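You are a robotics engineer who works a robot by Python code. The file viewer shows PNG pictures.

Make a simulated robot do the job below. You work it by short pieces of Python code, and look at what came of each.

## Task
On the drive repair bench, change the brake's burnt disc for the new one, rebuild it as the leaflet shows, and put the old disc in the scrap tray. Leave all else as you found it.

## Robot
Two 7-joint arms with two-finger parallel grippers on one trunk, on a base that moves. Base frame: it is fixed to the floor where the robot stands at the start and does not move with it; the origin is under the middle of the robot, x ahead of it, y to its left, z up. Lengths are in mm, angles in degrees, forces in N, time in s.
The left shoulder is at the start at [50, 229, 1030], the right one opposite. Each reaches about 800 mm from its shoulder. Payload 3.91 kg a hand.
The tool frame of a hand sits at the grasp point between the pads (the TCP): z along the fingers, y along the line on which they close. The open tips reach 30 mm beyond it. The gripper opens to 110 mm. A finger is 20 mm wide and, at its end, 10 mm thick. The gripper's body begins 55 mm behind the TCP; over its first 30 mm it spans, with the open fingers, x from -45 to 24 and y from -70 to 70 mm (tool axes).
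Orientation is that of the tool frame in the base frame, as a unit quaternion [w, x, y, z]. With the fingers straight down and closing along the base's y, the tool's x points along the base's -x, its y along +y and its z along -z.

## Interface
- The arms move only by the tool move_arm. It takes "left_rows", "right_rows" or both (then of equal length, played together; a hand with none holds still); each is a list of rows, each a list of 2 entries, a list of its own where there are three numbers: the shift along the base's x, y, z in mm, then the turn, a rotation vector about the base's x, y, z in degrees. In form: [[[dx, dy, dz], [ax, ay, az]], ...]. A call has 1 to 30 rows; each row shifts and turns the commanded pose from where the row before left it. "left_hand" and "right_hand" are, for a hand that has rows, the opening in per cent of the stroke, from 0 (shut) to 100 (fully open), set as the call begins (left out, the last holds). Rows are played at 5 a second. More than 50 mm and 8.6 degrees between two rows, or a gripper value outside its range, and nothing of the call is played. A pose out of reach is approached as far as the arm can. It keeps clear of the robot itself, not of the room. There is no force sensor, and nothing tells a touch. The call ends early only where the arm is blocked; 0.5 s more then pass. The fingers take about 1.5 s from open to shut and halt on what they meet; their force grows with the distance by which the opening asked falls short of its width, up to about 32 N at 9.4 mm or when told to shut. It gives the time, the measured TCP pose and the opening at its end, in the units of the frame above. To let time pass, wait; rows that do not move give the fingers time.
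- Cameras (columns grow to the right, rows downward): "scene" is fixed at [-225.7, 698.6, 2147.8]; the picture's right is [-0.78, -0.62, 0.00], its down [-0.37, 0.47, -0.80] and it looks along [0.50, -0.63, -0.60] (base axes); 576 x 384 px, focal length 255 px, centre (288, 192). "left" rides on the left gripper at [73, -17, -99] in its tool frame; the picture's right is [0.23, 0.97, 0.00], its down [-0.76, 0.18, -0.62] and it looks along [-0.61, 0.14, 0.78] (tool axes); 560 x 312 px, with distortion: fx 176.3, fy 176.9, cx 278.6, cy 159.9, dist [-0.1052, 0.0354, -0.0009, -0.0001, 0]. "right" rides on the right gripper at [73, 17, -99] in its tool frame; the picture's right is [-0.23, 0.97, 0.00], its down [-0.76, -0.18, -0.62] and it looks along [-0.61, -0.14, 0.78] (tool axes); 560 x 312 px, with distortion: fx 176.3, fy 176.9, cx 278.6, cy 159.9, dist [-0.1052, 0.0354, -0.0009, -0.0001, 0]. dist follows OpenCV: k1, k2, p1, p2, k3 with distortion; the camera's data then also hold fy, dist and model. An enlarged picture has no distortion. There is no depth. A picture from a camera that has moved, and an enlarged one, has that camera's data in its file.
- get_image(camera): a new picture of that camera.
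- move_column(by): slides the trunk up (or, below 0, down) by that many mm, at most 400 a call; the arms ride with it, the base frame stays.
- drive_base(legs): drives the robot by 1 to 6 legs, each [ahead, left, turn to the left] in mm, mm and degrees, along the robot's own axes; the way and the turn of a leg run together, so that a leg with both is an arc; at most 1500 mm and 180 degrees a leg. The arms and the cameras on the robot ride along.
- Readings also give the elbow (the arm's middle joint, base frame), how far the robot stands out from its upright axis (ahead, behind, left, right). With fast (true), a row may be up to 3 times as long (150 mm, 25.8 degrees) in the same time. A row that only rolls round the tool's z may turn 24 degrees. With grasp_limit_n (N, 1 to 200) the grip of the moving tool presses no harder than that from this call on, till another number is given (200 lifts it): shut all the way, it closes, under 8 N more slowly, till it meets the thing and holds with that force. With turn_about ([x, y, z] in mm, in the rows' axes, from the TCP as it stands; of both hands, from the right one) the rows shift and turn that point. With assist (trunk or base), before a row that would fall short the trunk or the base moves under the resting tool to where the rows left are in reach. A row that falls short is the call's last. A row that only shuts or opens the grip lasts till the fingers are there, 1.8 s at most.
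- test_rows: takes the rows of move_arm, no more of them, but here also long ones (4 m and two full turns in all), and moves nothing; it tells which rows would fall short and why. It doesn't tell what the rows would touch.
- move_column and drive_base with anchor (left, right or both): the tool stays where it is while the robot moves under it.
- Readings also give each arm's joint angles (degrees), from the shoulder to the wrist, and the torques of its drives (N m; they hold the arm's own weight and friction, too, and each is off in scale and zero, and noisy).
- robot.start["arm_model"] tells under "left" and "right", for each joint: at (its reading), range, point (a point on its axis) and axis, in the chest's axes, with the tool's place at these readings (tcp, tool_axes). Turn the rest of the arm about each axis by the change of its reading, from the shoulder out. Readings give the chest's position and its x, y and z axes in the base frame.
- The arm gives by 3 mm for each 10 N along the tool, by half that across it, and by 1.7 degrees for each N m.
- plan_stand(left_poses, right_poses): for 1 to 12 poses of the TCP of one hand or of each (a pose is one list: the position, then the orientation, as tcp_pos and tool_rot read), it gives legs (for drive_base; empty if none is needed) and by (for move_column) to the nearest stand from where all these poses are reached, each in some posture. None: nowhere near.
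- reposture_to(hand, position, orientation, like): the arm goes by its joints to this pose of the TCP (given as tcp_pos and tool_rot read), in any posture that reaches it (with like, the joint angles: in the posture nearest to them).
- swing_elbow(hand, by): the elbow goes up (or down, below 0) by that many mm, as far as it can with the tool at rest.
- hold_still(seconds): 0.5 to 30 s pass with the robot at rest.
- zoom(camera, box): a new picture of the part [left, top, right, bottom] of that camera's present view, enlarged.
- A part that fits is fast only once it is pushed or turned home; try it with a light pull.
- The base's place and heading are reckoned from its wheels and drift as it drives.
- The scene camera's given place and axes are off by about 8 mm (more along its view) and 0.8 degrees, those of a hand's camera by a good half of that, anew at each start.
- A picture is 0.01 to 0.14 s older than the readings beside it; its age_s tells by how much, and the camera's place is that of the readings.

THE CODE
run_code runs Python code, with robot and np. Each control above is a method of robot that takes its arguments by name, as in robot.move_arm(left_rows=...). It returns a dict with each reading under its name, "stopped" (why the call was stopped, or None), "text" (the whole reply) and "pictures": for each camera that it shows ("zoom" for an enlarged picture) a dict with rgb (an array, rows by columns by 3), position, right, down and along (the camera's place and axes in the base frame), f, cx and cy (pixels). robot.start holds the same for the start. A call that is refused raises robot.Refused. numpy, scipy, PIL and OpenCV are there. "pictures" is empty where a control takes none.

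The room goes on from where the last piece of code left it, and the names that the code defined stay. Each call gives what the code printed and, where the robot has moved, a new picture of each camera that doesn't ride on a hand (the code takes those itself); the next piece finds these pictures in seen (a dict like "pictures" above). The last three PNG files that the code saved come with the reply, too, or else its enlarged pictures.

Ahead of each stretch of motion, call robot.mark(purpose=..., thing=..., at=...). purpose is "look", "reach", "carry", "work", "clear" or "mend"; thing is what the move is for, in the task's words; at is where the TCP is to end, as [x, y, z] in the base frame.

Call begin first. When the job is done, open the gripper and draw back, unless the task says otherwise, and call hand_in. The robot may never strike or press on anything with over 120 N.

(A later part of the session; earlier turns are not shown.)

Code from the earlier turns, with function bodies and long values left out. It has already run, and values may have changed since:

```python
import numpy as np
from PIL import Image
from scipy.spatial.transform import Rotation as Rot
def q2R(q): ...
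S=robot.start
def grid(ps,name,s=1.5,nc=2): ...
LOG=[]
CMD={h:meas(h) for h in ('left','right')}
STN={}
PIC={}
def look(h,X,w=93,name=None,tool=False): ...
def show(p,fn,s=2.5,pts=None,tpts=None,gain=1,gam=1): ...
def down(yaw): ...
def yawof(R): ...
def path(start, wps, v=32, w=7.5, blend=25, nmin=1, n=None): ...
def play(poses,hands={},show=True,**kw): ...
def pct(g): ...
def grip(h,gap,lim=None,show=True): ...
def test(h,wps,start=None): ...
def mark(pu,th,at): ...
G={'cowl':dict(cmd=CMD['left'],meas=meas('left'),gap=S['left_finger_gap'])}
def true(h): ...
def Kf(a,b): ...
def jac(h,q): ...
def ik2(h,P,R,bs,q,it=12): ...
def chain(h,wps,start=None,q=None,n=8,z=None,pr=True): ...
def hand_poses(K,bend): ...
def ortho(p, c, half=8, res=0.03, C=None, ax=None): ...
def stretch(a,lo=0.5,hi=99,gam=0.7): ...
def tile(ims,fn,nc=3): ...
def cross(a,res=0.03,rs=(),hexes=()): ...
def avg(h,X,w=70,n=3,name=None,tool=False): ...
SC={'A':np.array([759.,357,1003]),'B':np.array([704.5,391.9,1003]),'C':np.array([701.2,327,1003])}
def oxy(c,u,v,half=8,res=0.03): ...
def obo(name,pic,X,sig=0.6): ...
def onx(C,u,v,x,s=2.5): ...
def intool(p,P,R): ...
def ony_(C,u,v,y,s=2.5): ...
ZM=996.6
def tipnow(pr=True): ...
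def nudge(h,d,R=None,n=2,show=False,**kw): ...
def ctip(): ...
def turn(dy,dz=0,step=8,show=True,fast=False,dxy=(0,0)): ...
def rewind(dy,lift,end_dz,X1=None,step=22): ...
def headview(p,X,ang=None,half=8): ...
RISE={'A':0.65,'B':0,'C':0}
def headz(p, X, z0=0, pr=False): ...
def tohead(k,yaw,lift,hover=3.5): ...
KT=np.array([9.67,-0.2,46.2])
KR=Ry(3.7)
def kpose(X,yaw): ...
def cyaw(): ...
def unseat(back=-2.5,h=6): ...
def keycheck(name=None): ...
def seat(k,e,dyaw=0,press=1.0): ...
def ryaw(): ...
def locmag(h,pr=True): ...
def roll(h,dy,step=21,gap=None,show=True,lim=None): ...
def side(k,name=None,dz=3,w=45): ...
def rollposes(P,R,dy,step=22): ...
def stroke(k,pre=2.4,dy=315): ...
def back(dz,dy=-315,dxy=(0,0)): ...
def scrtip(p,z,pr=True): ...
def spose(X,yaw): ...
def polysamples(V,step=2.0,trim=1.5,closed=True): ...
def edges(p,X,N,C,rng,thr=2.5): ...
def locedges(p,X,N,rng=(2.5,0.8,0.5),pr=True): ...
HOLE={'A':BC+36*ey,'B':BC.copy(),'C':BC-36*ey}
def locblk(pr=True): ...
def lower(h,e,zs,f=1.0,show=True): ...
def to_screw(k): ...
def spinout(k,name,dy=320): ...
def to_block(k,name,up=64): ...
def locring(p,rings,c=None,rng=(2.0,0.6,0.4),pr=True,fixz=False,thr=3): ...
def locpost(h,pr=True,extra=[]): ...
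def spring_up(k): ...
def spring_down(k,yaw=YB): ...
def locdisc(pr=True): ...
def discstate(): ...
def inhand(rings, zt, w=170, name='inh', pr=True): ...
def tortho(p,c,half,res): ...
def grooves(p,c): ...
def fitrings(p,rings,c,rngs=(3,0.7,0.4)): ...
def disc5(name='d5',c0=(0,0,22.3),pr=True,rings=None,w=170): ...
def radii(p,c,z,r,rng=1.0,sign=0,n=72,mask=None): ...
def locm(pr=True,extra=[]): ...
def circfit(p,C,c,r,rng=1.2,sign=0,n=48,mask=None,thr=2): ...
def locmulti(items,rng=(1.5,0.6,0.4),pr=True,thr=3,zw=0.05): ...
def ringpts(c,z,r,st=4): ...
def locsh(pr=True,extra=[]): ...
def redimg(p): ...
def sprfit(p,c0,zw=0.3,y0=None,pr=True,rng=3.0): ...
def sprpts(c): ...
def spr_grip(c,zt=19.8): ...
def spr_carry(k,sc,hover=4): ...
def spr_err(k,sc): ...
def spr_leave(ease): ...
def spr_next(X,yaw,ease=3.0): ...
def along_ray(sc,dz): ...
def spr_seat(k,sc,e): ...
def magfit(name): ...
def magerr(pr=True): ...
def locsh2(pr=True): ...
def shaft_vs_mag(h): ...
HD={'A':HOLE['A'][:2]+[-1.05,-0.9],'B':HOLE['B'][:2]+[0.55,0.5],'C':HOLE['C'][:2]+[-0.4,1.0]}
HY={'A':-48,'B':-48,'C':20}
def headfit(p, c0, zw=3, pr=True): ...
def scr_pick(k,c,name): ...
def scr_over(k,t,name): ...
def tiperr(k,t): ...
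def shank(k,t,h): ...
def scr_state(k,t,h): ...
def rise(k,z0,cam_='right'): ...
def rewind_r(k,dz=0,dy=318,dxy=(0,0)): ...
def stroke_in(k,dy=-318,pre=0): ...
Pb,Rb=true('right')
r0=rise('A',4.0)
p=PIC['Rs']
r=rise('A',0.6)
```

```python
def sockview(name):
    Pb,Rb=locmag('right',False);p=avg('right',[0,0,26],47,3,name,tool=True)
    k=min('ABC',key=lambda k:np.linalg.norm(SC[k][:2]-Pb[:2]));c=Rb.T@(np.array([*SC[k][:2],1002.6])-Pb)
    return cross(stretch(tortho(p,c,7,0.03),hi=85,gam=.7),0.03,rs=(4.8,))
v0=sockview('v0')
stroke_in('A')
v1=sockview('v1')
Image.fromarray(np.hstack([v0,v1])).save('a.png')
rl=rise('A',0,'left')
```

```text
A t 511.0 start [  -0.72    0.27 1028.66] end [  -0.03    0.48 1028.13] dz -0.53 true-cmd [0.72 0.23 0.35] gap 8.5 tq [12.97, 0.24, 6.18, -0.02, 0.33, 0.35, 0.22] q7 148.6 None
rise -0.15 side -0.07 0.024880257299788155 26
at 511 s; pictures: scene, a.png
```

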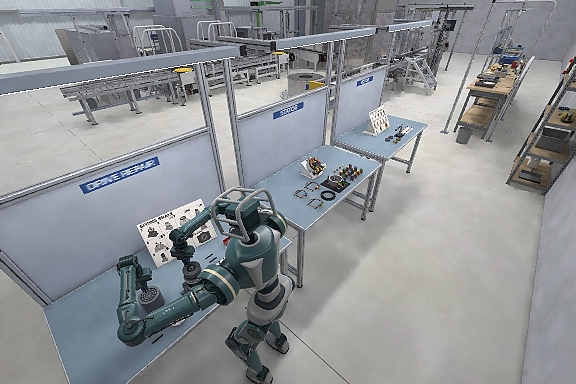

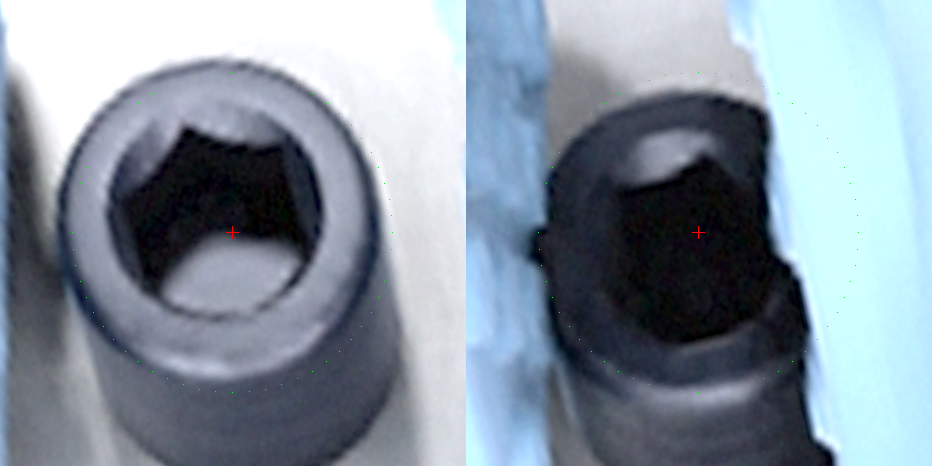

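```python
def scr_fetch(k,name,prev):
    P0,R0_=CMD['right'];y0=ryaw();X=HD[k]+[-0.2,0.6];y=HY[k];f=lambda u:down(y0+(y-y0)*u)
    mark('reach',name,[*X,860])
    up=1064 if prev=='B' else 1048
    w=[(P0+[0,0,14],R0_,12),(np.array([P0[0],P0[1],up]),f(0.06),22),(np.array([(P0[0]+X[0])/2,255,up-4]),f(0.42)),(np.array([X[0],X[1]+6,960]),f(0.8)),(np.array([*X,886]),f(1)),(np.array([*X,870]),f(1),14)]
    q,em,mm=chain('right',w,pr=False);assert em<1 and mm>1,(q,em,mm)
    play({'right':[(P0,R0_),(P0,R0_)]+path((P0,R0_),w,v=34,w=8.2,blend=10)},{'right':pct(18)})
    Pb,Rb=locblk()
    p=look('right',[0,0,38],70,'hd',tool=True);c=headfit(p,[0,0,Pb[2]-836.3]);print(Pb+Rb@c-HOLE[k])
    return p,c
p,c=scr_fetch('B','second screw','A')
show(p,'a.png',2,tpts=ringpts(c,c[2]+0.4,4.85,20)+ringpts(c,c[2]+5.7,4.85,20))
rl=rise('A',0,'left');show(PIC['Ls'],'b.png',1.6,gam=0.7)
```

```text
t517.3 right P[758.5 170.8 871. ] err[-0.18 -1.35  1.  ] rerr[-0.1   0.05 -0.26] yaw-48.3 gap17.4 q[78.7, 28.9, -102.9, 110.0, -105.9, 76.5, -37.5] tq[12.58, -0.55, 6.22, 1.42, -0.06, -0.01, 0.15] cz1195.5
loc right true-cmd [-0.59 -2.03  1.39] true-read [-0.42 -1.65  0.5 ] n 80 med 0.083
head top in tool [-0.2   1.13 35.09] 47 0.005 0.034
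[ 0.68 -0.35 16.4 ]
rise -0.07 side -0.22 0.011390616643689011 14
at 517 s; pictures: scene, a.png, b.png
```

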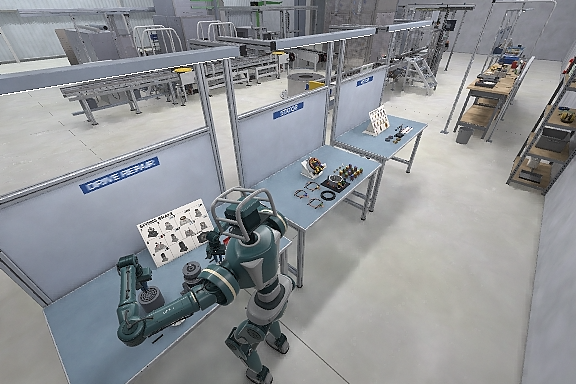

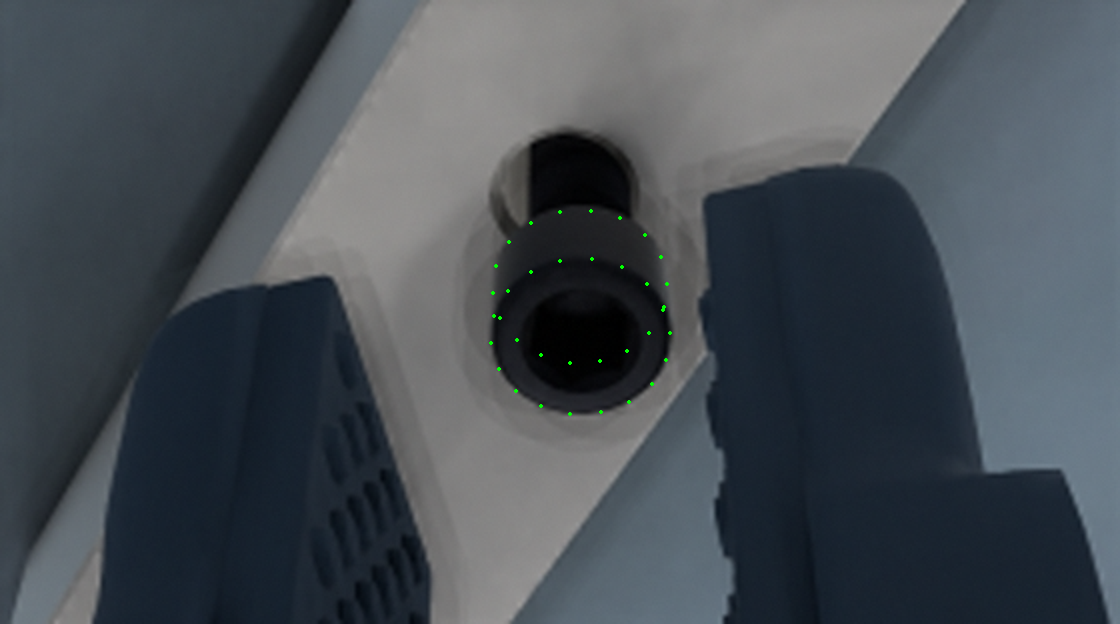

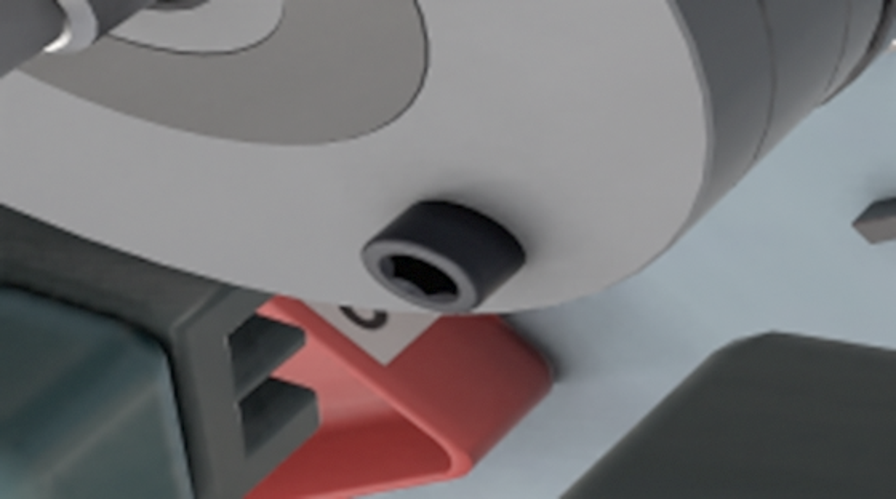

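```python
p,h,t=scr_pick('B',c,'second screw')
show(p,'c.png',1.6,gam=0.7,tpts=ringpts(h,h[2]+0.4,4.85,20)+ringpts(h,h[2]+5.7,4.85,20)+ringpts(t,t[2],2.9,30))
assert 7.5<S['right_finger_gap']<10 and np.linalg.norm(t[:2])<3
scr_over('B',t,'second screw')
def scr_views(k,t,h):
    e=tiperr(k,t);locmag('left',False)
    p=avg('right',[0,0,48],70,2,'si2',tool=True);b=look('left',SC[k]+[0,0,0],47,'Ls')
    show(p,'a.png',1.6,gam=0.7,pts=ringpts(SC[k],996.6,3.9,20),tpts=ringpts(t,t[2],2.9,30));show(b,'b.png',1.6,gam=0.7,pts=ringpts(SC[k],996.6,3.9,20)+shank(k,t,h))
    return e
e=scr_views('B',t,h)
```

```text
t518.8 right P[760.8 171.9 858.8] err[ 1.48 -0.62  0.69] rerr[0.05 0.1  0.1 ] yaw-47.9 gap9.1 q[77.6, 28.5, -103.6, 108.7, -107.0, 75.4, -38.1] tq[12.26, -0.91, 6.01, 1.13, -0.14, 0.0, 0.16] cz1195.5
loc right true-cmd [-0.58 -0.88  1.82] true-read [-1.77 -0.39  0.89] n 78 med 0.093
t520.2 right P[759.4 173.6 893.1] err[0.08 1.08 2.99] rerr[-0.1   0.05  0.1 ] yaw-47.9 gap9.0 q[81.2, 29.0, -102.2, 111.2, -103.3, 77.7, -37.4] tq[12.98, -0.29, 6.07, 1.09, -0.08, 0.03, 0.13] cz1197.9
screw tip [-0.03  0.36 57.93] 0.013893072966162823 26
head top in tool [ 0.4  -1.35 23.63] 28 0.009 0.114
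zt 23.62800722640509
t524.8 right P[ 707.2  392.  1057.8] err[ 2.02 -0.78  1.47] rerr[-0.09 -0.08 -0.24] yaw83.8 gap9.0 q[97.0, -11.5, -87.1, 79.6, -83.6, 92.9, -162.3] tq[13.07, 0.9, 6.34, -0.58, -0.11, -0.04, 0.14] cz1194.6
loc right true-cmd [ 0.86 -0.1   1.78] true-read [-0.24  0.55 -0.42] n 229 med 0.031
tip - hole [0.92 0.46 3.58]
at 525 s; pictures: scene, c.png, a.png, b.png
```

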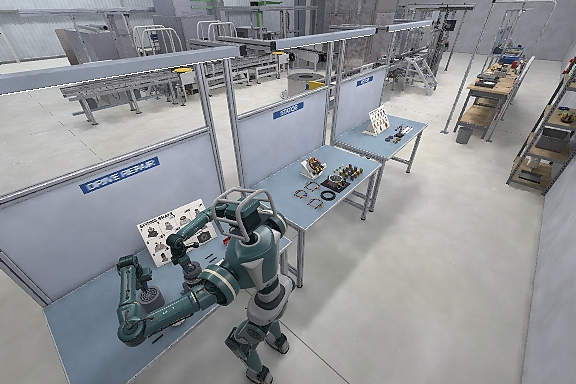

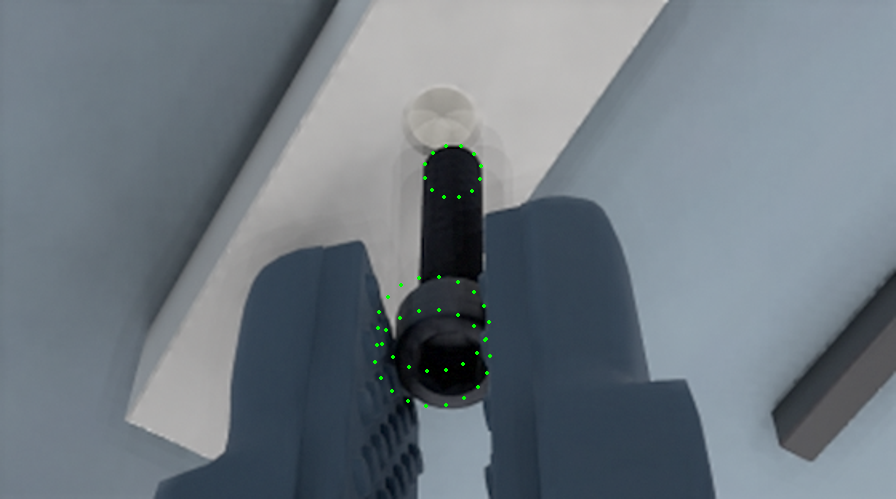

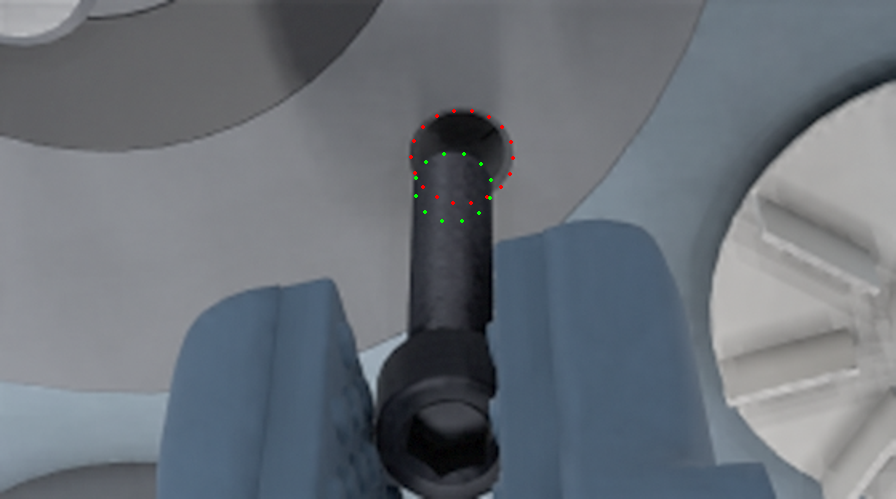

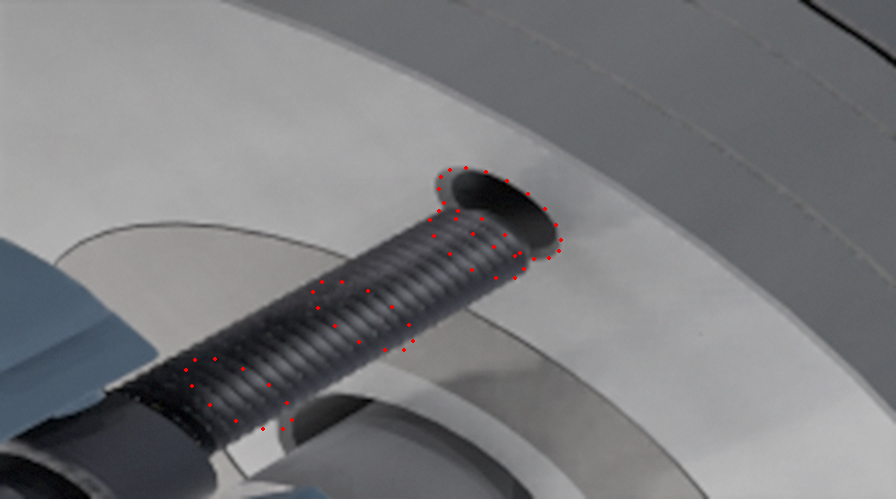

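```python
h=np.array([0.3,0.05,23.63])
def scr_insert(k,t,h,e,name):
    P0,R=CMD['right'];d=-0.7*np.array([e[0],e[1],0])
    play({'right':[(P0+d+[0,0,z],R) for z in (-0.8,-2.2,-4,-6,-8.5)]},show=False)
    T,H,er=scr_state(k,t,h)
    assert T[2]<993.3
    P0,R=CMD['right'];d=-0.45*np.r_[(T[:2]+H[:2])/2,0];dz=972.0-T[2]
    play({'right':[(P0+d*min(1,2*g)+[0,0,dz*g],R) for g in (0.15,0.38,0.6,0.75,0.86,0.94,1)]},show=False)
    T,H,er=scr_state(k,t,h)
    assert T[2]<975.2
    mark('work',name,[*SC[k][:2],1028])
    Pb,Rb=true('right');d=-0.4*(Pb[:2]-SC[k][:2])
    P,R=CMD['right'];P=P+[d[0],d[1],-0.2]
    play({'right':[(P,R)]+rollposes(P,R,-318)},show=False)
    return scr_state(k,t,h)
T,H,er=scr_insert('B',t,h,e,'second screw')
```

```text
B t 526.0 tip [ -0.21  -0.2  991.43] head [  -0.03   -0.48 1025.73] true-cmd [ 0.29 -0.46  1.53] yaw 84.0 gap 9.0 tq [12.28, -0.09, 5.89, -0.97, -0.13, -0.05, 0.08] None
B t 527.7 tip [ -0.02  -0.48 973.37] head [   0.17   -0.74 1007.67] true-cmd [ 0.42 -0.85  2.91] yaw 84.0 gap 9.0 tq [10.87, -0.44, 4.68, -0.63, -0.2, -0.07, 0.11] None
B t 531.5 tip [  0.73  -0.36 972.61] head [   0.99   -0.35 1006.91] true-cmd [ 1.03 -0.63  2.34] yaw -234.0 gap 9.0 tq [11.95, 0.16, 5.6, -1.7, 0.17, -0.53, 0.12] None
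at 531 s; pictures: scene, 1361_zoom.png, 1364_zoom.png, 1367_zoom.png
```

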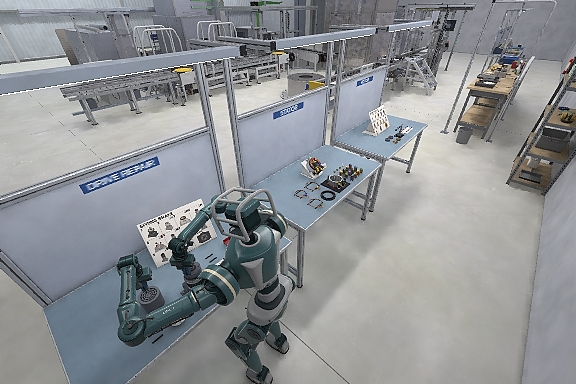

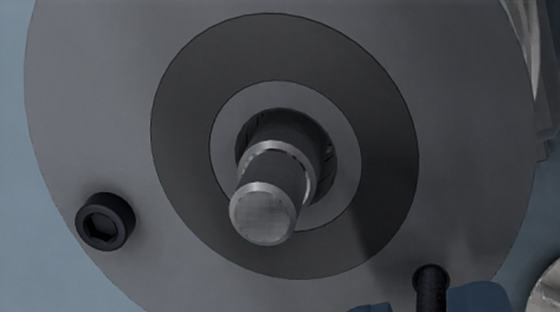

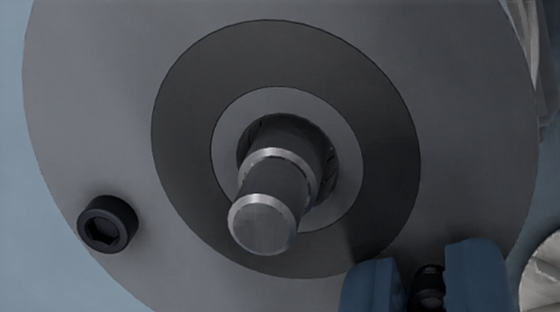

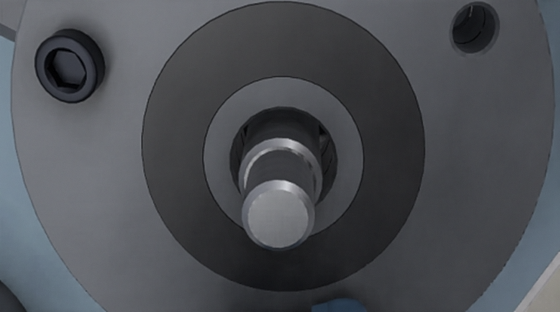

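```python
def run_down(k,n,r=4.2,first=True):
    for i in range(n):
        dz=0
        if first and i==0: dz=1027.6-CMD['right'][0][2]
        rewind_r(k,dz=dz);rl=rise(k,max(r,0),'left')
        P0,P1=stroke_in(k);r-=0.88
        if S['stopped'] or P1[2]-P0[2]>-0.6 or S['right_joint torques'][6]>0.215: print('check');break
run_down('B',4)
rl=rise('B',0.5,'left');show(PIC['Ls'],'b.png',1.6,gam=0.7)
```

```text
rise 3.78 side 0.07 0.09657684418902779 21
B t 540.4 start [  -0.36    0.44 1028.89] end [   0.23    0.33 1027.94] dz -0.95 true-cmd [ 0.54 -0.29  0.34] gap 8.7 tq [13.08, 2.02, 6.98, -2.31, -0.11, 0.02, 0.03] q7 153.9 None
rise 2.96 side -0.02 0.027295044768986365 6
B t 549.6 start [  -0.35    0.3  1029.16] end [   0.26    0.5  1027.6 ] dz -1.56 true-cmd [ 0.58 -0.12  0.  ] gap 8.3 tq [13.34, 0.08, 7.03, -1.88, 0.24, -0.44, 0.19] q7 154.5 None
rise 2.12 side -0.07 0.06588528407184269 8
B t 558.0 start [  -0.4    -0.1  1029.09] end [   0.22    0.04 1028.28] dz -0.81 true-cmd [ 0.53 -0.58  0.68] gap 8.7 tq [12.9, 0.95, 5.97, -2.02, -0.11, 0.06, 0.08] q7 154.4 None
rise 1.02 side -0.1 0.048070456143939566 9
B t 566.6 start [  -0.46    0.96 1028.46] end [  -0.04    0.79 1027.47] dz -0.99 true-cmd [ 0.28  0.16 -0.13] gap 9.0 tq [13.78, 2.94, 6.69, -1.98, -0.16, 0.34, 0.12] q7 154.5 None
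rise 0.55 side 0.05 0.02953337494049535 10
at 567 s; pictures: scene, b.png
```

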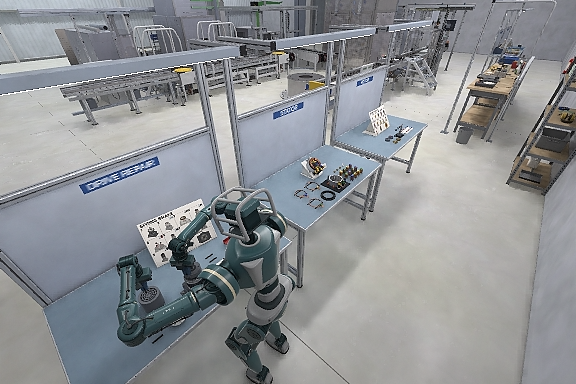

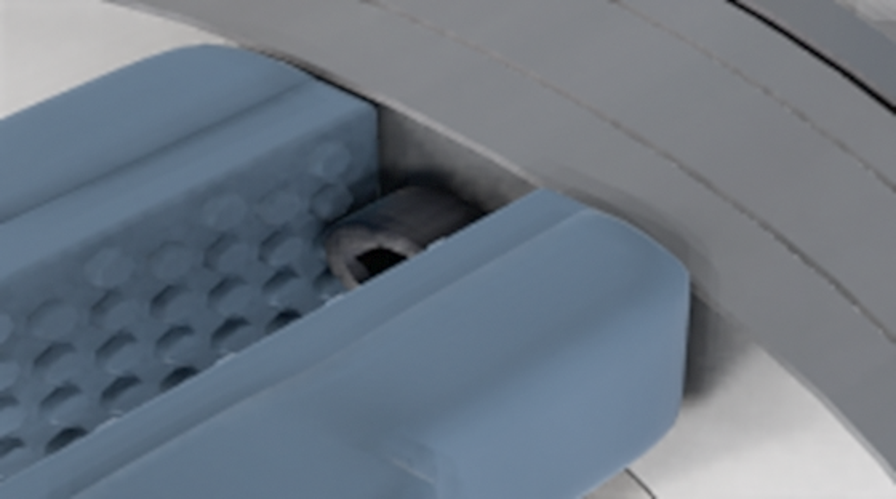

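```python
rewind_r('B');rl=rise('B',0.2,'left')
v0=sockview('v0')
stroke_in('B')
v1=sockview('v1')
Image.fromarray(np.hstack([v0,v1])).save('c.png')
p,c=scr_fetch('C','third screw','B')
show(p,'a.png',1.6,tpts=ringpts(c,c[2]+0.4,4.85,20)+ringpts(c,c[2]+5.7,4.85,20))
rl=rise('B',0,'left');show(PIC['Ls'],'b.png',1.6,gam=0.7)
```

```text
rise 0.16 side -0.03 0.02089113863463332 37
B t 575.5 start [  -0.08    0.17 1028.68] end [  -0.44    0.97 1028.64] dz -0.04 true-cmd [-0.13  0.35  1.04] gap 8.9 tq [13.12, 1.98, 6.71, -1.87, -0.09, 0.11, 0.09] q7 154.4 None
t584.1 right P[755.7 134.9 871.1] err[-0.4  -1.79  1.1 ] rerr[ 0.23  0.04 -0.08] yaw19.9 gap17.8 q[82.6, 34.6, -108.6, 114.8, -105.8, 72.0, -106.3] tq[12.1, -0.13, 5.61, 1.37, -0.16, -0.07, 0.18] cz1198.6
loc right true-cmd [-1.2  -0.51  0.99] true-read [-0.37  0.51 -0.19] n 105 med 0.073
head top in tool [-1.03 -0.67 34.69] 47 0.005 0.033
[-0.59  0.91 16.4 ]
rise 0.13 side -0.23 0.02915324497251426 24
at 584 s; pictures: scene, c.png, a.png, b.png
```

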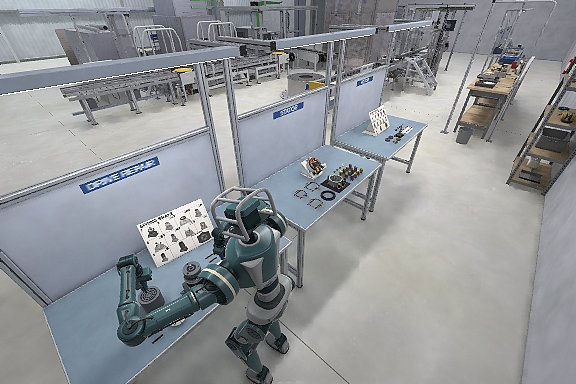

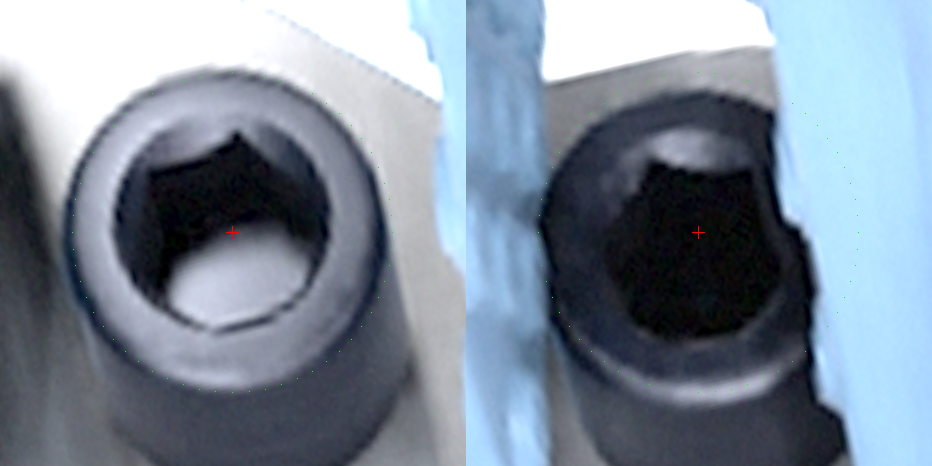

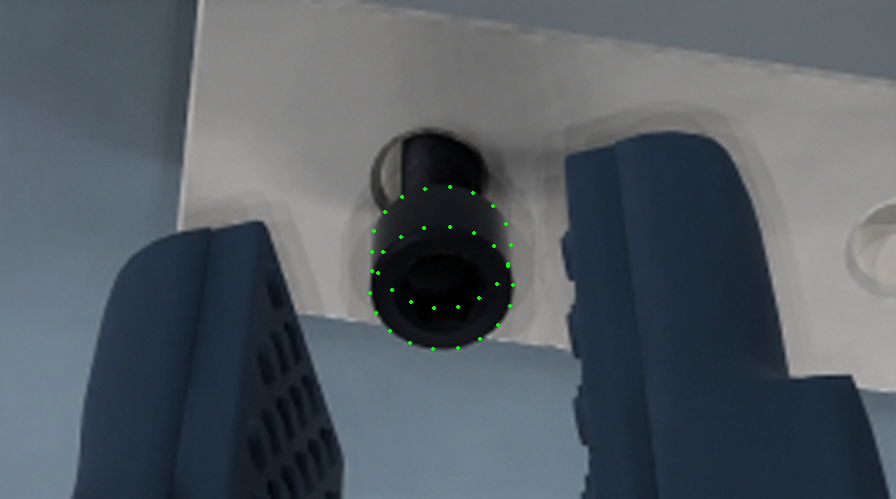

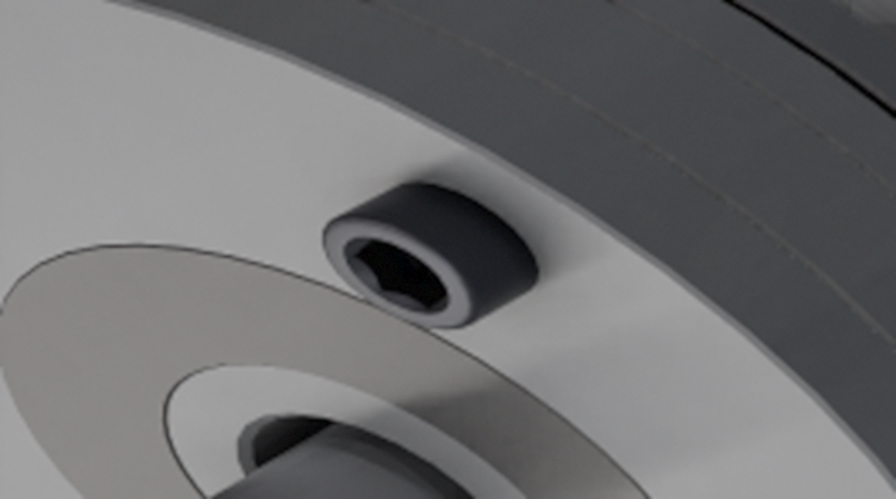

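```python
p,h,t=scr_pick('C',c,'third screw')
show(p,'c.png',1.6,gam=0.7,tpts=ringpts(h,h[2]+0.4,4.85,20)+ringpts(h,h[2]+5.7,4.85,20)+ringpts(t,t[2],2.9,30))
assert 7.5<S['right_finger_gap']<10 and np.linalg.norm(t[:2])<3
h[1]=0
scr_over('C',t,'third screw')
e=scr_views('C',t,h)
```

```text
t586.3 right P[758.4 134.5 860.1] err[ 1.22 -1.46  1.59] rerr[0.11 0.02 0.04] yaw20.0 gap8.9 q[81.3, 34.4, -109.2, 113.4, -107.0, 71.0, -106.7] tq[11.92, -0.34, 5.49, 1.18, -0.14, 0.03, 0.1] cz1198.5
loc right true-cmd [ 0.1  -0.61  1.22] true-read [-0.22  0.46  0.21] n 95 med 0.052
t587.7 right P[757.4 134.4 891.9] err[ 0.22 -1.56  1.39] rerr[0.11 0.02 0.04] yaw20.0 gap8.9 q[84.6, 35.5, -106.9, 116.2, -103.3, 74.0, -106.6] tq[12.17, -0.2, 5.81, 1.02, -0.03, 0.09, 0.15] cz1198.5
screw tip [ 0.68  0.76 57.73] 0.010321190525316215 26
head top in tool [ 0.43  0.11 23.43] 33 0.022 0.045
zt 23.431859942339884
t590.7 right P[ 703.8  329.  1057.5] err[ 1.04 -0.32  1.37] rerr[-0.16  0.01 -0.  ] yaw84.0 gap8.9 q[99.7, -0.1, -89.8, 95.5, -80.3, 89.5, -158.4] tq[12.31, 0.57, 6.44, -0.96, -0.15, -0.09, 0.17] cz1196.7
loc right true-cmd [0.46 1.55 1.57] true-read [ 0.14  1.4  -0.18] n 77 med 0.021
tip - hole [0.45 2.07 3.38]
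at 591 s; pictures: scene, c.png, a.png, b.png
```

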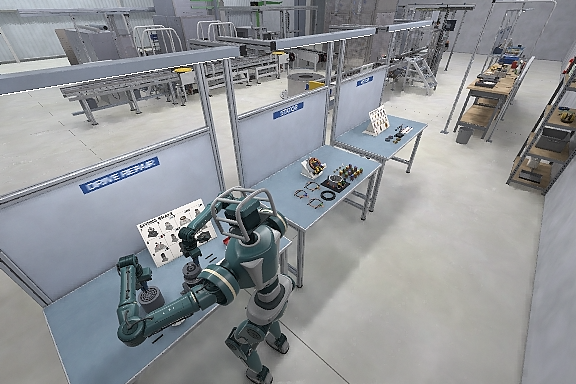

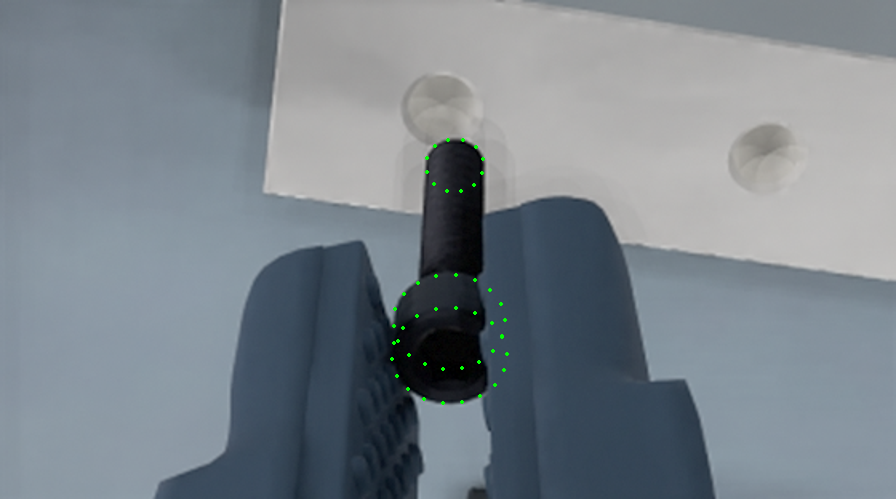

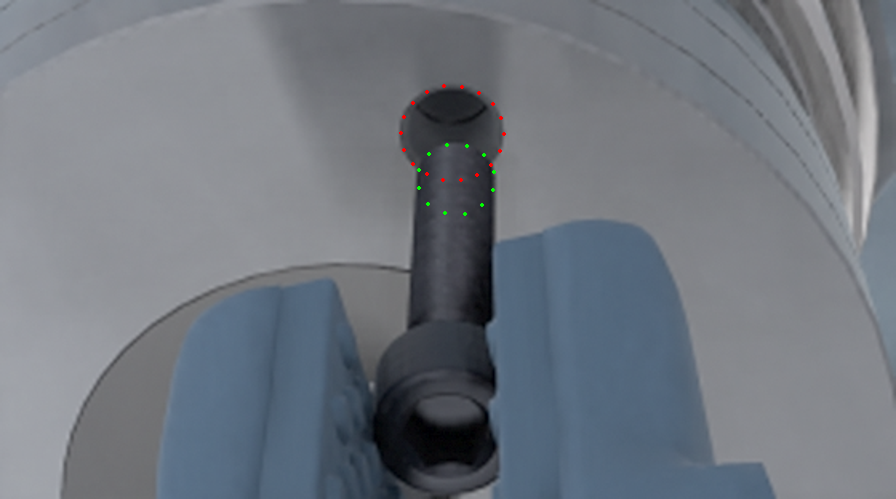

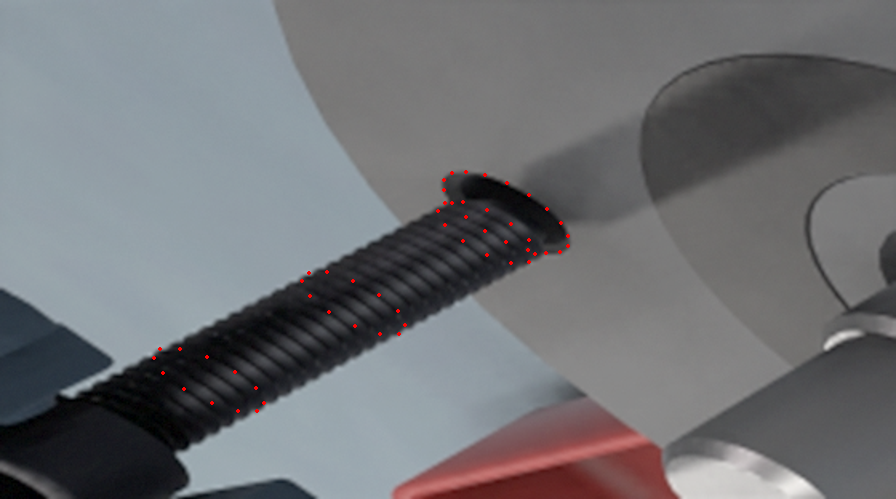

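```python
P0,R=CMD['right']
play({'right':[(P0-0.75*np.array([e[0],e[1],0])+[0,0,-1.5],R)]},show=False)
e=tiperr('C',t)
assert np.linalg.norm(e[:2])<1.1
T,H,er=scr_insert('C',t,h,e*0.7,'third screw')
```

```text
loc right true-cmd [0.63 0.64 1.66] true-read [ 0.28 -0.31  0.25] n 60 med 0.026
tip - hole [ 0.34 -0.4   1.96]
C t 592.5 tip [  0.17  -0.01 989.73] head [   0.9     0.3  1024.03] true-cmd [0.59 0.88 1.33] yaw 84.0 gap 8.9 tq [12.67, 0.4, 6.56, -1.02, -0.17, -0.05, 0.17] None
C t 594.0 tip [ -0.37  -0.61 974.  ] head [   0.38   -0.33 1008.3 ] true-cmd [0.32 0.3  3.33] yaw 84.0 gap 8.9 tq [11.67, -0.51, 5.84, -1.24, 0.1, 0.03, 0.08] None
C t 597.8 tip [ -0.07  -0.68 972.86] head [   0.45   -0.16 1007.16] true-cmd [0.3  0.29 2.39] yaw -234.0 gap 8.7 tq [11.29, 2.12, 4.33, -2.43, 0.01, -0.03, 0.15] None
at 598 s; pictures: scene, 1483_zoom.png, 1486_zoom.png, 1489_zoom.png
```

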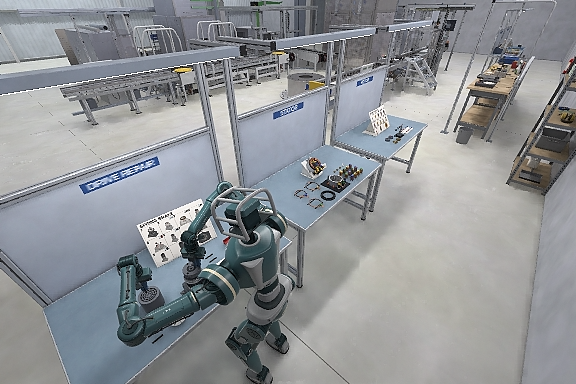

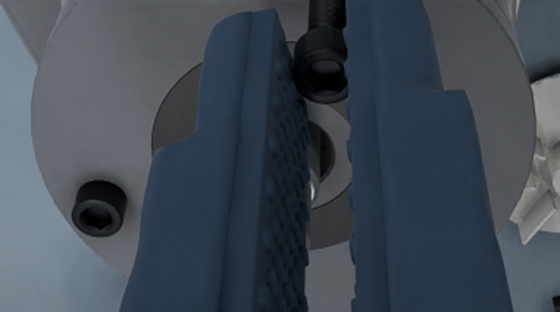

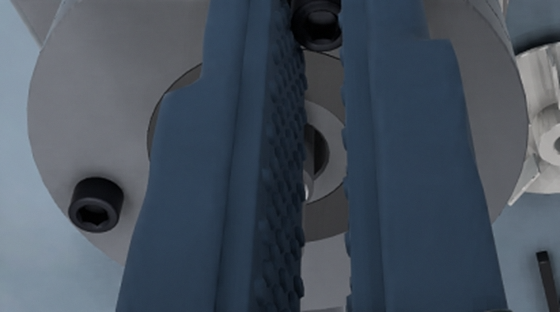

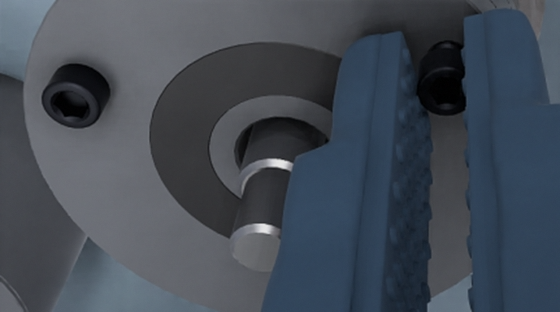

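```python
run_down('C',4)
rl=rise('C',0.3,'left');show(PIC['Ls'],'b.png',1.6,gam=0.7)
print(KT,KR)
```

```text
rise -0.18 side 5.58 0.009895539806429987 3
C t 606.8 start [   0.63    0.72 1028.83] end [   0.13    0.56 1028.13] dz -0.7 true-cmd [0.21 0.75 0.53] gap 8.2 tq [12.53, 3.2, 6.17, -3.3, -0.16, 0.08, 0.07] q7 152.3 None
rise -1.36 side 5.0 4.04121180963557e-14 2
C t 616.3 start [   0.08    0.01 1029.24] end [   0.24    0.18 1027.32] dz -1.92 true-cmd [ 0.32  0.37 -0.28] gap 8.6 tq [11.96, 2.53, 5.73, -2.03, 0.22, 0.45, 0.15] q7 153.8 None
rise 2.16 side -0.13 0.054419442902239545 7
C t 624.8 start [   0.38   -0.65 1029.02] end [   0.32    0.13 1027.15] dz -1.87 true-cmd [ 0.4   0.33 -0.45] gap 9.0 tq [12.23, 1.26, 6.35, -2.0, 0.52, -0.16, 0.16] q7 154.1 None
rise 1.15 side -0.03 0.05995419614111075 21
C t 633.3 start [  -0.25   -0.78 1028.68] end [   0.37   -0.3  1027.26] dz -1.42 true-cmd [ 0.44 -0.11 -0.34] gap 8.5 tq [12.46, 1.44, 6.33, -1.89, 0.55, -0.1, 0.16] q7 154.7 None
rise 0.12 side 0.04 0.023560425035249466 9
[ 9.67 -0.2  46.2 ] [[ 1.    0.    0.06]
 [ 0.    1.    0.  ]
 [-0.06  0.    1.  ]]
at 633 s; pictures: scene, b.png
```

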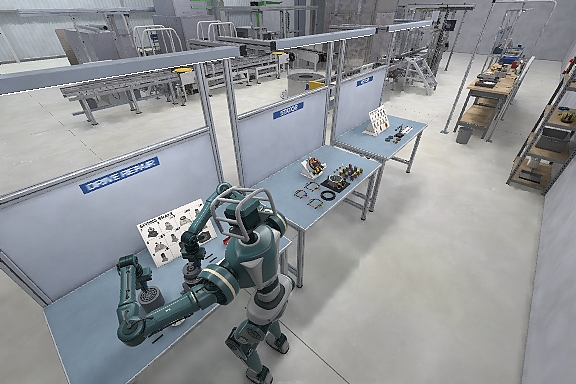

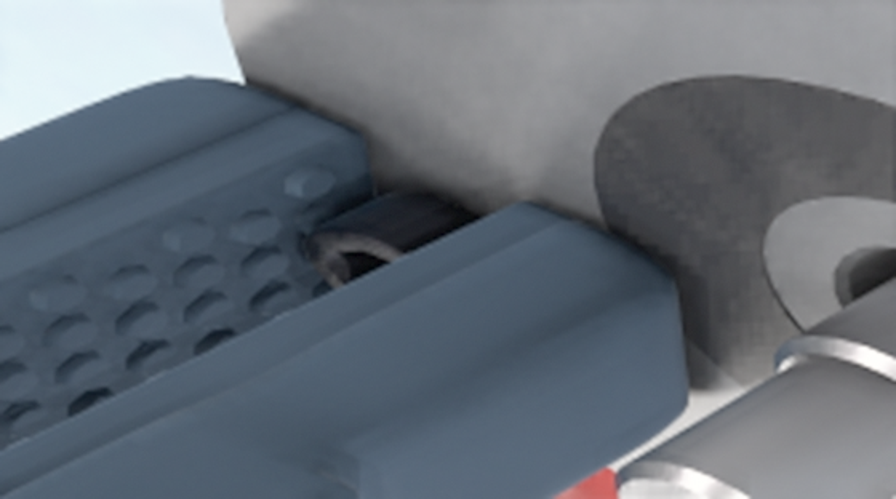

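```python
print(G['ho'],G['key'])
for nm in ('ho_r','keyside','RA1','RA2','RA3','RB1','RA4','RB2'):
    s=STN[PIC[nm]['key']];print(nm,PIC[nm]['t'],PIC[nm]['h'],s['cmd'][0],round(yawof(s['cmd'][1]),1),s['gap'])
for l in LOG:
    if 55<l['time']<175:
        R=q2R(l['left_tool_rot']);P=np.array(l['left_tcp_pos'])
        print(l['time'],np.round(P+R@KT,1),round(yawof(R)),l['left_joint angles'][6],l['left_joint torques'][4:], np.round(l['right_tcp_pos']))
```

```text
{'L': (array([ 837.11,  224.97, 1071.7 ]), array([[-0.96,  0.23,  0.16],
       [-0.  ,  0.59, -0.81],
       [-0.28, -0.78, -0.57]])), 'R': (array([ 880.25,  200.87, 1094.87]), array([[ 0.96,  0.16,  0.23],
       [-0.  , -0.81,  0.59],
       [ 0.28, -0.57, -0.78]]))} {'cmd': (array([646.33,  62.01, 833.61]), array([[-1.,  0.,  0.],
       [ 0.,  1.,  0.],
       [ 0.,  0., -1.]])), 'meas': (array([647.9,  62. , 832.5]), array([[-1.,  0.,  0.],
       [ 0.,  1., -0.],
       [-0., -0., -1.]])), 'gap': 4.6}
ho_r 52.4 right [ 880.25  200.87 1094.87] 180.0 4.6
keyside 53.6 right [ 867.8   168.5  1137.55] 180.0 44.7
RA1 56.6 right [ 867.8   168.5  1137.55] 180.0 109.6
RA2 63.7 right [ 867.8   168.5  1137.55] 180.0 109.6
RA3 73.7 right [ 867.8   168.5  1137.55] 180.0 109.6
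RB1 77.3 right [ 867.8   168.5  1137.55] 180.0 109.6
RA4 77.3 right [ 867.8   168.5  1137.55] 180.0 109.6
RB2 77.3 right [ 867.8   168.5  1137.55] 180.0 109.6
56.6 [ 758.   357.3 1005.7] -2 61.9 [0.01, -0.01, -0.1] [ 868.  168. 1138.]
57.3 [ 758.   357.2 1001.2] -2 61.9 [-0.08, 0.06, -0.06] [ 868.  168. 1138.]
58.3 [757.3 357.6 999.6] -2 61.9 [-0.09, 0.16, -0.07] [ 868.  168. 1138.]
59.0 [757.4 356.5 998.9] 1 65.6 [0.02, -0.17, -0.02] [ 868.  168. 1138.]
59.4 [756.6 356.7 998.1] 5 69.2 [-0.15, -0.36, 0.07] [ 868.  168. 1138.]
59.9 [756.6 356.5 998.1] 9 73.0 [-0.36, -0.07, 0.04] [ 868.  168. 1139.]
60.5 [758.  357.4 998.9] 13 77.3 [-0.46, -0.37, 0.01] [ 868.  168. 1138.]
61.2 [757.6 356.9 999.2] 29 93.1 [-0.42, -0.12, -0.03] [ 868.  168. 1139.]
62.3 [758.5 355.2 999.6] 61 125.2 [-0.36, -0.04, -0.03] [ 868.  168. 1138.]
63.7 [759.2 356.7 999.3] 98 162.1 [0.12, -0.21, -0.11] [ 868.  168. 1139.]
67.4 [ 762.1  357.1 1005.5] 157 -136.1 [-0.09, 0.04, -0.01] [ 868.  168. 1138.]
68.6 [761.4 356.9 999.5] 156 -137.5 [-0.08, 0.3, -0.07] [ 868.  168. 1138.]
71.0 [758.4 358.7 999.2] -54 12.1 [0.1, 0.44, -0.06] [ 868.  168. 1138.]
73.7 [ 759.5  356.2 1000.4] 98 161.9 [-0.17, -0.04, -0.11] [ 868.  168. 1138.]
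77.3 [ 707.1  390.7 1006.3] -180 -109.9 [-0.06, -0.07, -0.04] [ 868.  168. 1138.]
78.2 [ 705.7  391.8 1004.4] -180 -111.4 [0.0, -0.07, -0.11] [ 868.  168. 1138.]
79.3 [705.9 392.  997.6] -179 -111.4 [-0.17, -0.02, -0.01] [ 868.  168. 1138.]
80.2 [704.9 392.2 999.1] -169 -101.6 [-0.1, -0.24, 0.02] [ 868.  168. 1138.]
80.8 [705.5 391.7 999.3] -160 -92.1 [-0.2, 0.03, -0.02] [ 868.  168. 1138.]
84.8 [705.7 392.2 999.4] 100 168.9 [-0.16, -0.06, 0.0] [ 868.  168. 1139.]
86.2 [ 706.4  391.8 1005.3] 98 166.5 [0.02, -0.09, -0.12] [ 868.  168. 1138.]
89.9 [ 702.5  327.7 1004.1] 177 -104.5 [0.09, -0.13, -0.11] [ 868.  168. 1138.]
90.9 [702.5 327.9 998.1] 177 -104.1 [0.09, 0.22, -0.08] [ 868.  168. 1138.]
92.1 [703.2 328.6 997.4] -165 -86.5 [-0.04, -0.11, 0.01] [ 869.  168. 1138.]
96.1 [702.7 327.6 999. ] 92 171.3 [0.28, 0.09, -0.11] [ 868.  168. 1138.]
97.5 [ 702.6  328.  1005.4] 90 168.8 [0.02, -0.14, -0.11] [ 868.  168. 1138.]
101.3 [ 751.4  588.1 1016. ] -30 -1.8 [-0.13, 0.08, -0.03] [ 868.  168. 1138.]
104.3 [ 751.   587.4 1017.4] -30 -1.8 [-0.03, 0.02, -0.08] [ 760.  357. 1042.]
105.4 [ 751.   587.5 1017.4] -30 -1.8 [0.0, 0.04, -0.07] [ 758.  357. 1028.]
105.9 [ 751.2  587.5 1017.3] -30 -1.8 [-0.01, 0.01, -0.06] [ 759.  357. 1028.]
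106.5 [ 751.4  587.1 1017.3] -30 -1.8 [-0.12, 0.06, -0.09] [ 759.  357. 1028.]
110.1 [ 751.3  587.5 1017. ] -30 -1.8 [0.0, 0.01, -0.07] [ 759.  358. 1028.]
110.6 [ 751.3  587.4 1016.9] -30 -1.8 [-0.01, 0.0, -0.04] [ 759.  358. 1028.]
114.7 [ 751.2  587.3 1017.3] -30 -1.8 [-0.03, 0.02, -0.06] [ 761.  357. 1028.]
115.2 [ 751.3  587.3 1017.3] -30 -1.8 [-0.02, 0.04, -0.09] [ 760.  357. 1028.]
119.0 [ 751.4  587.4 1017.1] -30 -1.8 [-0.01, 0.01, -0.05] [ 758.  358. 1028.]
123.0 [ 751.3  587.3 1017.2] -30 -1.8 [-0.03, 0.03, -0.08] [ 759.  356. 1029.]
123.6 [ 751.2  587.4 1017.1] -30 -1.8 [-0.01, 0.01, -0.08] [ 758.  357. 1028.]
127.4 [ 751.3  587.5 1017.1] -30 -1.8 [-0.03, 0.02, -0.05] [ 759.  358. 1030.]
131.5 [ 751.3  587.5 1017.1] -30 -1.8 [-0.03, 0.03, -0.08] [ 758.  356. 1029.]
132.0 [ 751.3  587.5 1017.2] -30 -1.8 [-0.01, 0.02, -0.05] [ 760.  357. 1030.]
135.9 [ 751.3  587.7 1017.4] -30 -1.8 [-0.06, 0.09, -0.07] [ 760.  358. 1030.]
139.9 [ 751.3  587.4 1017.2] -30 -1.8 [-0.04, 0.01, -0.06] [ 759.  357. 1030.]
140.4 [ 751.2  587.4 1017.3] -30 -1.8 [-0.02, 0.04, -0.07] [ 760.  359. 1030.]
144.3 [ 751.3  587.6 1017.2] -30 -1.8 [-0.03, 0.04, -0.06] [ 759.  357. 1033.]
146.0 [ 751.3  587.5 1017.2] -30 -1.8 [-0.03, 0.02, -0.07] [ 759.  357. 1078.]
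149.4 [ 751.3  587.5 1017.2] -30 -1.8 [-0.02, 0.04, -0.06] [763. 207. 884.]
151.2 [ 751.3  587.5 1017.2] -30 -1.8 [-0.01, 0.02, -0.07] [760. 206. 860.]
152.0 [ 751.3  587.5 1017.2] -30 -1.8 [-0.02, 0.05, -0.07] [760. 206. 860.]
158.4 [ 751.3  587.4 1017.2] -30 -1.8 [-0.04, 0.04, -0.07] [ 706.  392. 1060.]
159.2 [ 751.3  587.5 1017.2] -30 -1.8 [-0.03, 0.02, -0.05] [ 705.  391. 1042.]
160.3 [ 751.3  587.5 1017.2] -30 -1.8 [-0.03, 0.01, -0.08] [ 704.  391. 1027.]
160.8 [ 751.2  587.5 1017.3] -30 -1.8 [-0.04, 0.02, -0.05] [ 705.  391. 1028.]
164.6 [ 751.2  587.3 1017.4] -30 -1.8 [0.0, 0.01, -0.08] [ 705.  391. 1030.]
168.9 [ 751.3  587.3 1017.5] -30 -1.8 [-0.12, 0.1, -0.06] [ 706.  390. 1030.]
169.5 [ 751.   587.2 1017.3] -30 -1.8 [-0.02, 0.02, -0.07] [ 706.  390. 1030.]
173.3 [ 751.1  587.1 1017.4] -30 -1.8 [-0.02, 0.03, -0.06] [ 706.  390. 1030.]
at 633 s; pictures: none, as the robot has not moved
```

```python
RW=STN[PIC['RA1']['key']]['cmd'];RW=(RW[0].copy(),RW[1].copy())
P0,R0_=CMD['right']
Rmid=Rot.from_rotvec(0.25*Rot.from_matrix(RW[1]@R0_.T).as_rotvec()).as_matrix()@R0_
w=[(P0+[0,0,14],R0_,12),(P0+[2,-4,48],R0_,24),(np.array([745,275,1105.]),Rmid),(RW[0],RW[1])]
q,em,mm=chain('right',w)
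print([l['right_joint angles'] for l in LOG if l['time']==56.6])
test('right',w)
```

```text
[ 122.   -5. -113.   97.  -58.   64.  152.] err 0.0 margin 18 elbow [ 722.7    52.99 1351.82]
[ 125.   -3. -111.   96.  -55.   68.  150.] err 0.0 margin 18 elbow [ 715.95   41.46 1368.29]
[ 128.   12. -110.  107.  -65.   64.  136.] err 0.0 margin 22 elbow [ 720.57  -37.02 1379.51]
[ 117.   48. -107.  111.  -73.   48.   65.] err 0.0 margin 29 elbow [ 703.19 -218.25 1292.05]
[[81.5, 46.4, -63.2, 111.1, -91.2, 72.3, 68.1]]
every row is in reach
at 633 s; pictures: scene
```

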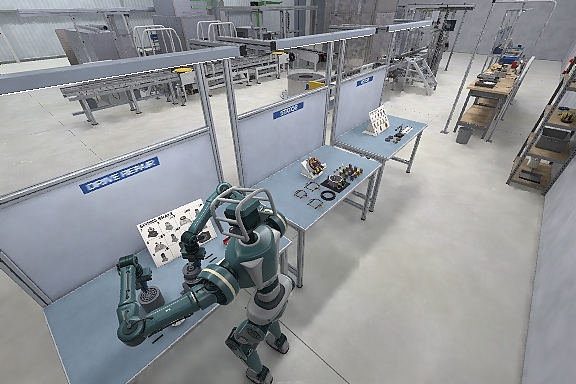

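```python
mark('clear','third screw',RW[0])
play({'right':[(P0,R0_),(P0,R0_)]+path((P0,R0_),w,v=34,blend=10)},{'right':pct(18)})
locmag('left');locmag('right')
ims=[];ims2=[]
for k in 'ABC':
    b=avg('left',[*SC[k][:2],1000],47,3,'L'+k+'f');r=headz(b,SC[k],0,True)
    a=avg('right',[*SC[k][:2],1000],47,3,'R'+k+'f')
    ims.append(headview(b,[*SC[k][:2],1002.6]));ims2.append(headview(a,[*SC[k][:2],1002.6]))
Image.fromarray(np.vstack([np.hstack(ims),np.hstack(ims2)])).save('a.png')
show(PIC['mag'],'b.png',2)
```

```text
t637.0 right P[ 867.7  168.8 1137.4] err[-0.1   0.3  -0.15] rerr[0.04 0.08 0.3 ] yaw-179.7 gap18.6 q[112.6, 49.1, -101.5, 110.9, -75.3, 51.1, 65.3] tq[12.81, -1.57, 6.86, -2.34, -0.12, -0.51, 0.06] cz1197.8
loc left true-cmd [ 1.34  0.94 -0.52] true-read [ 0.38  0.67 -0.14] n 195 med 0.038
loc right true-cmd [-9.14  7.85 -8.35] true-read [-8.47  8.02 -8.56] n 12 med 0.063
rise -0.09 side -0.19 0.017507927712628657 19
rise 0.12 side -0.22 0.0180390932473129 26
rise -0.07 side -0.06 0.012122488687083877 20
at 637 s; pictures: scene, a.png, b.png
```

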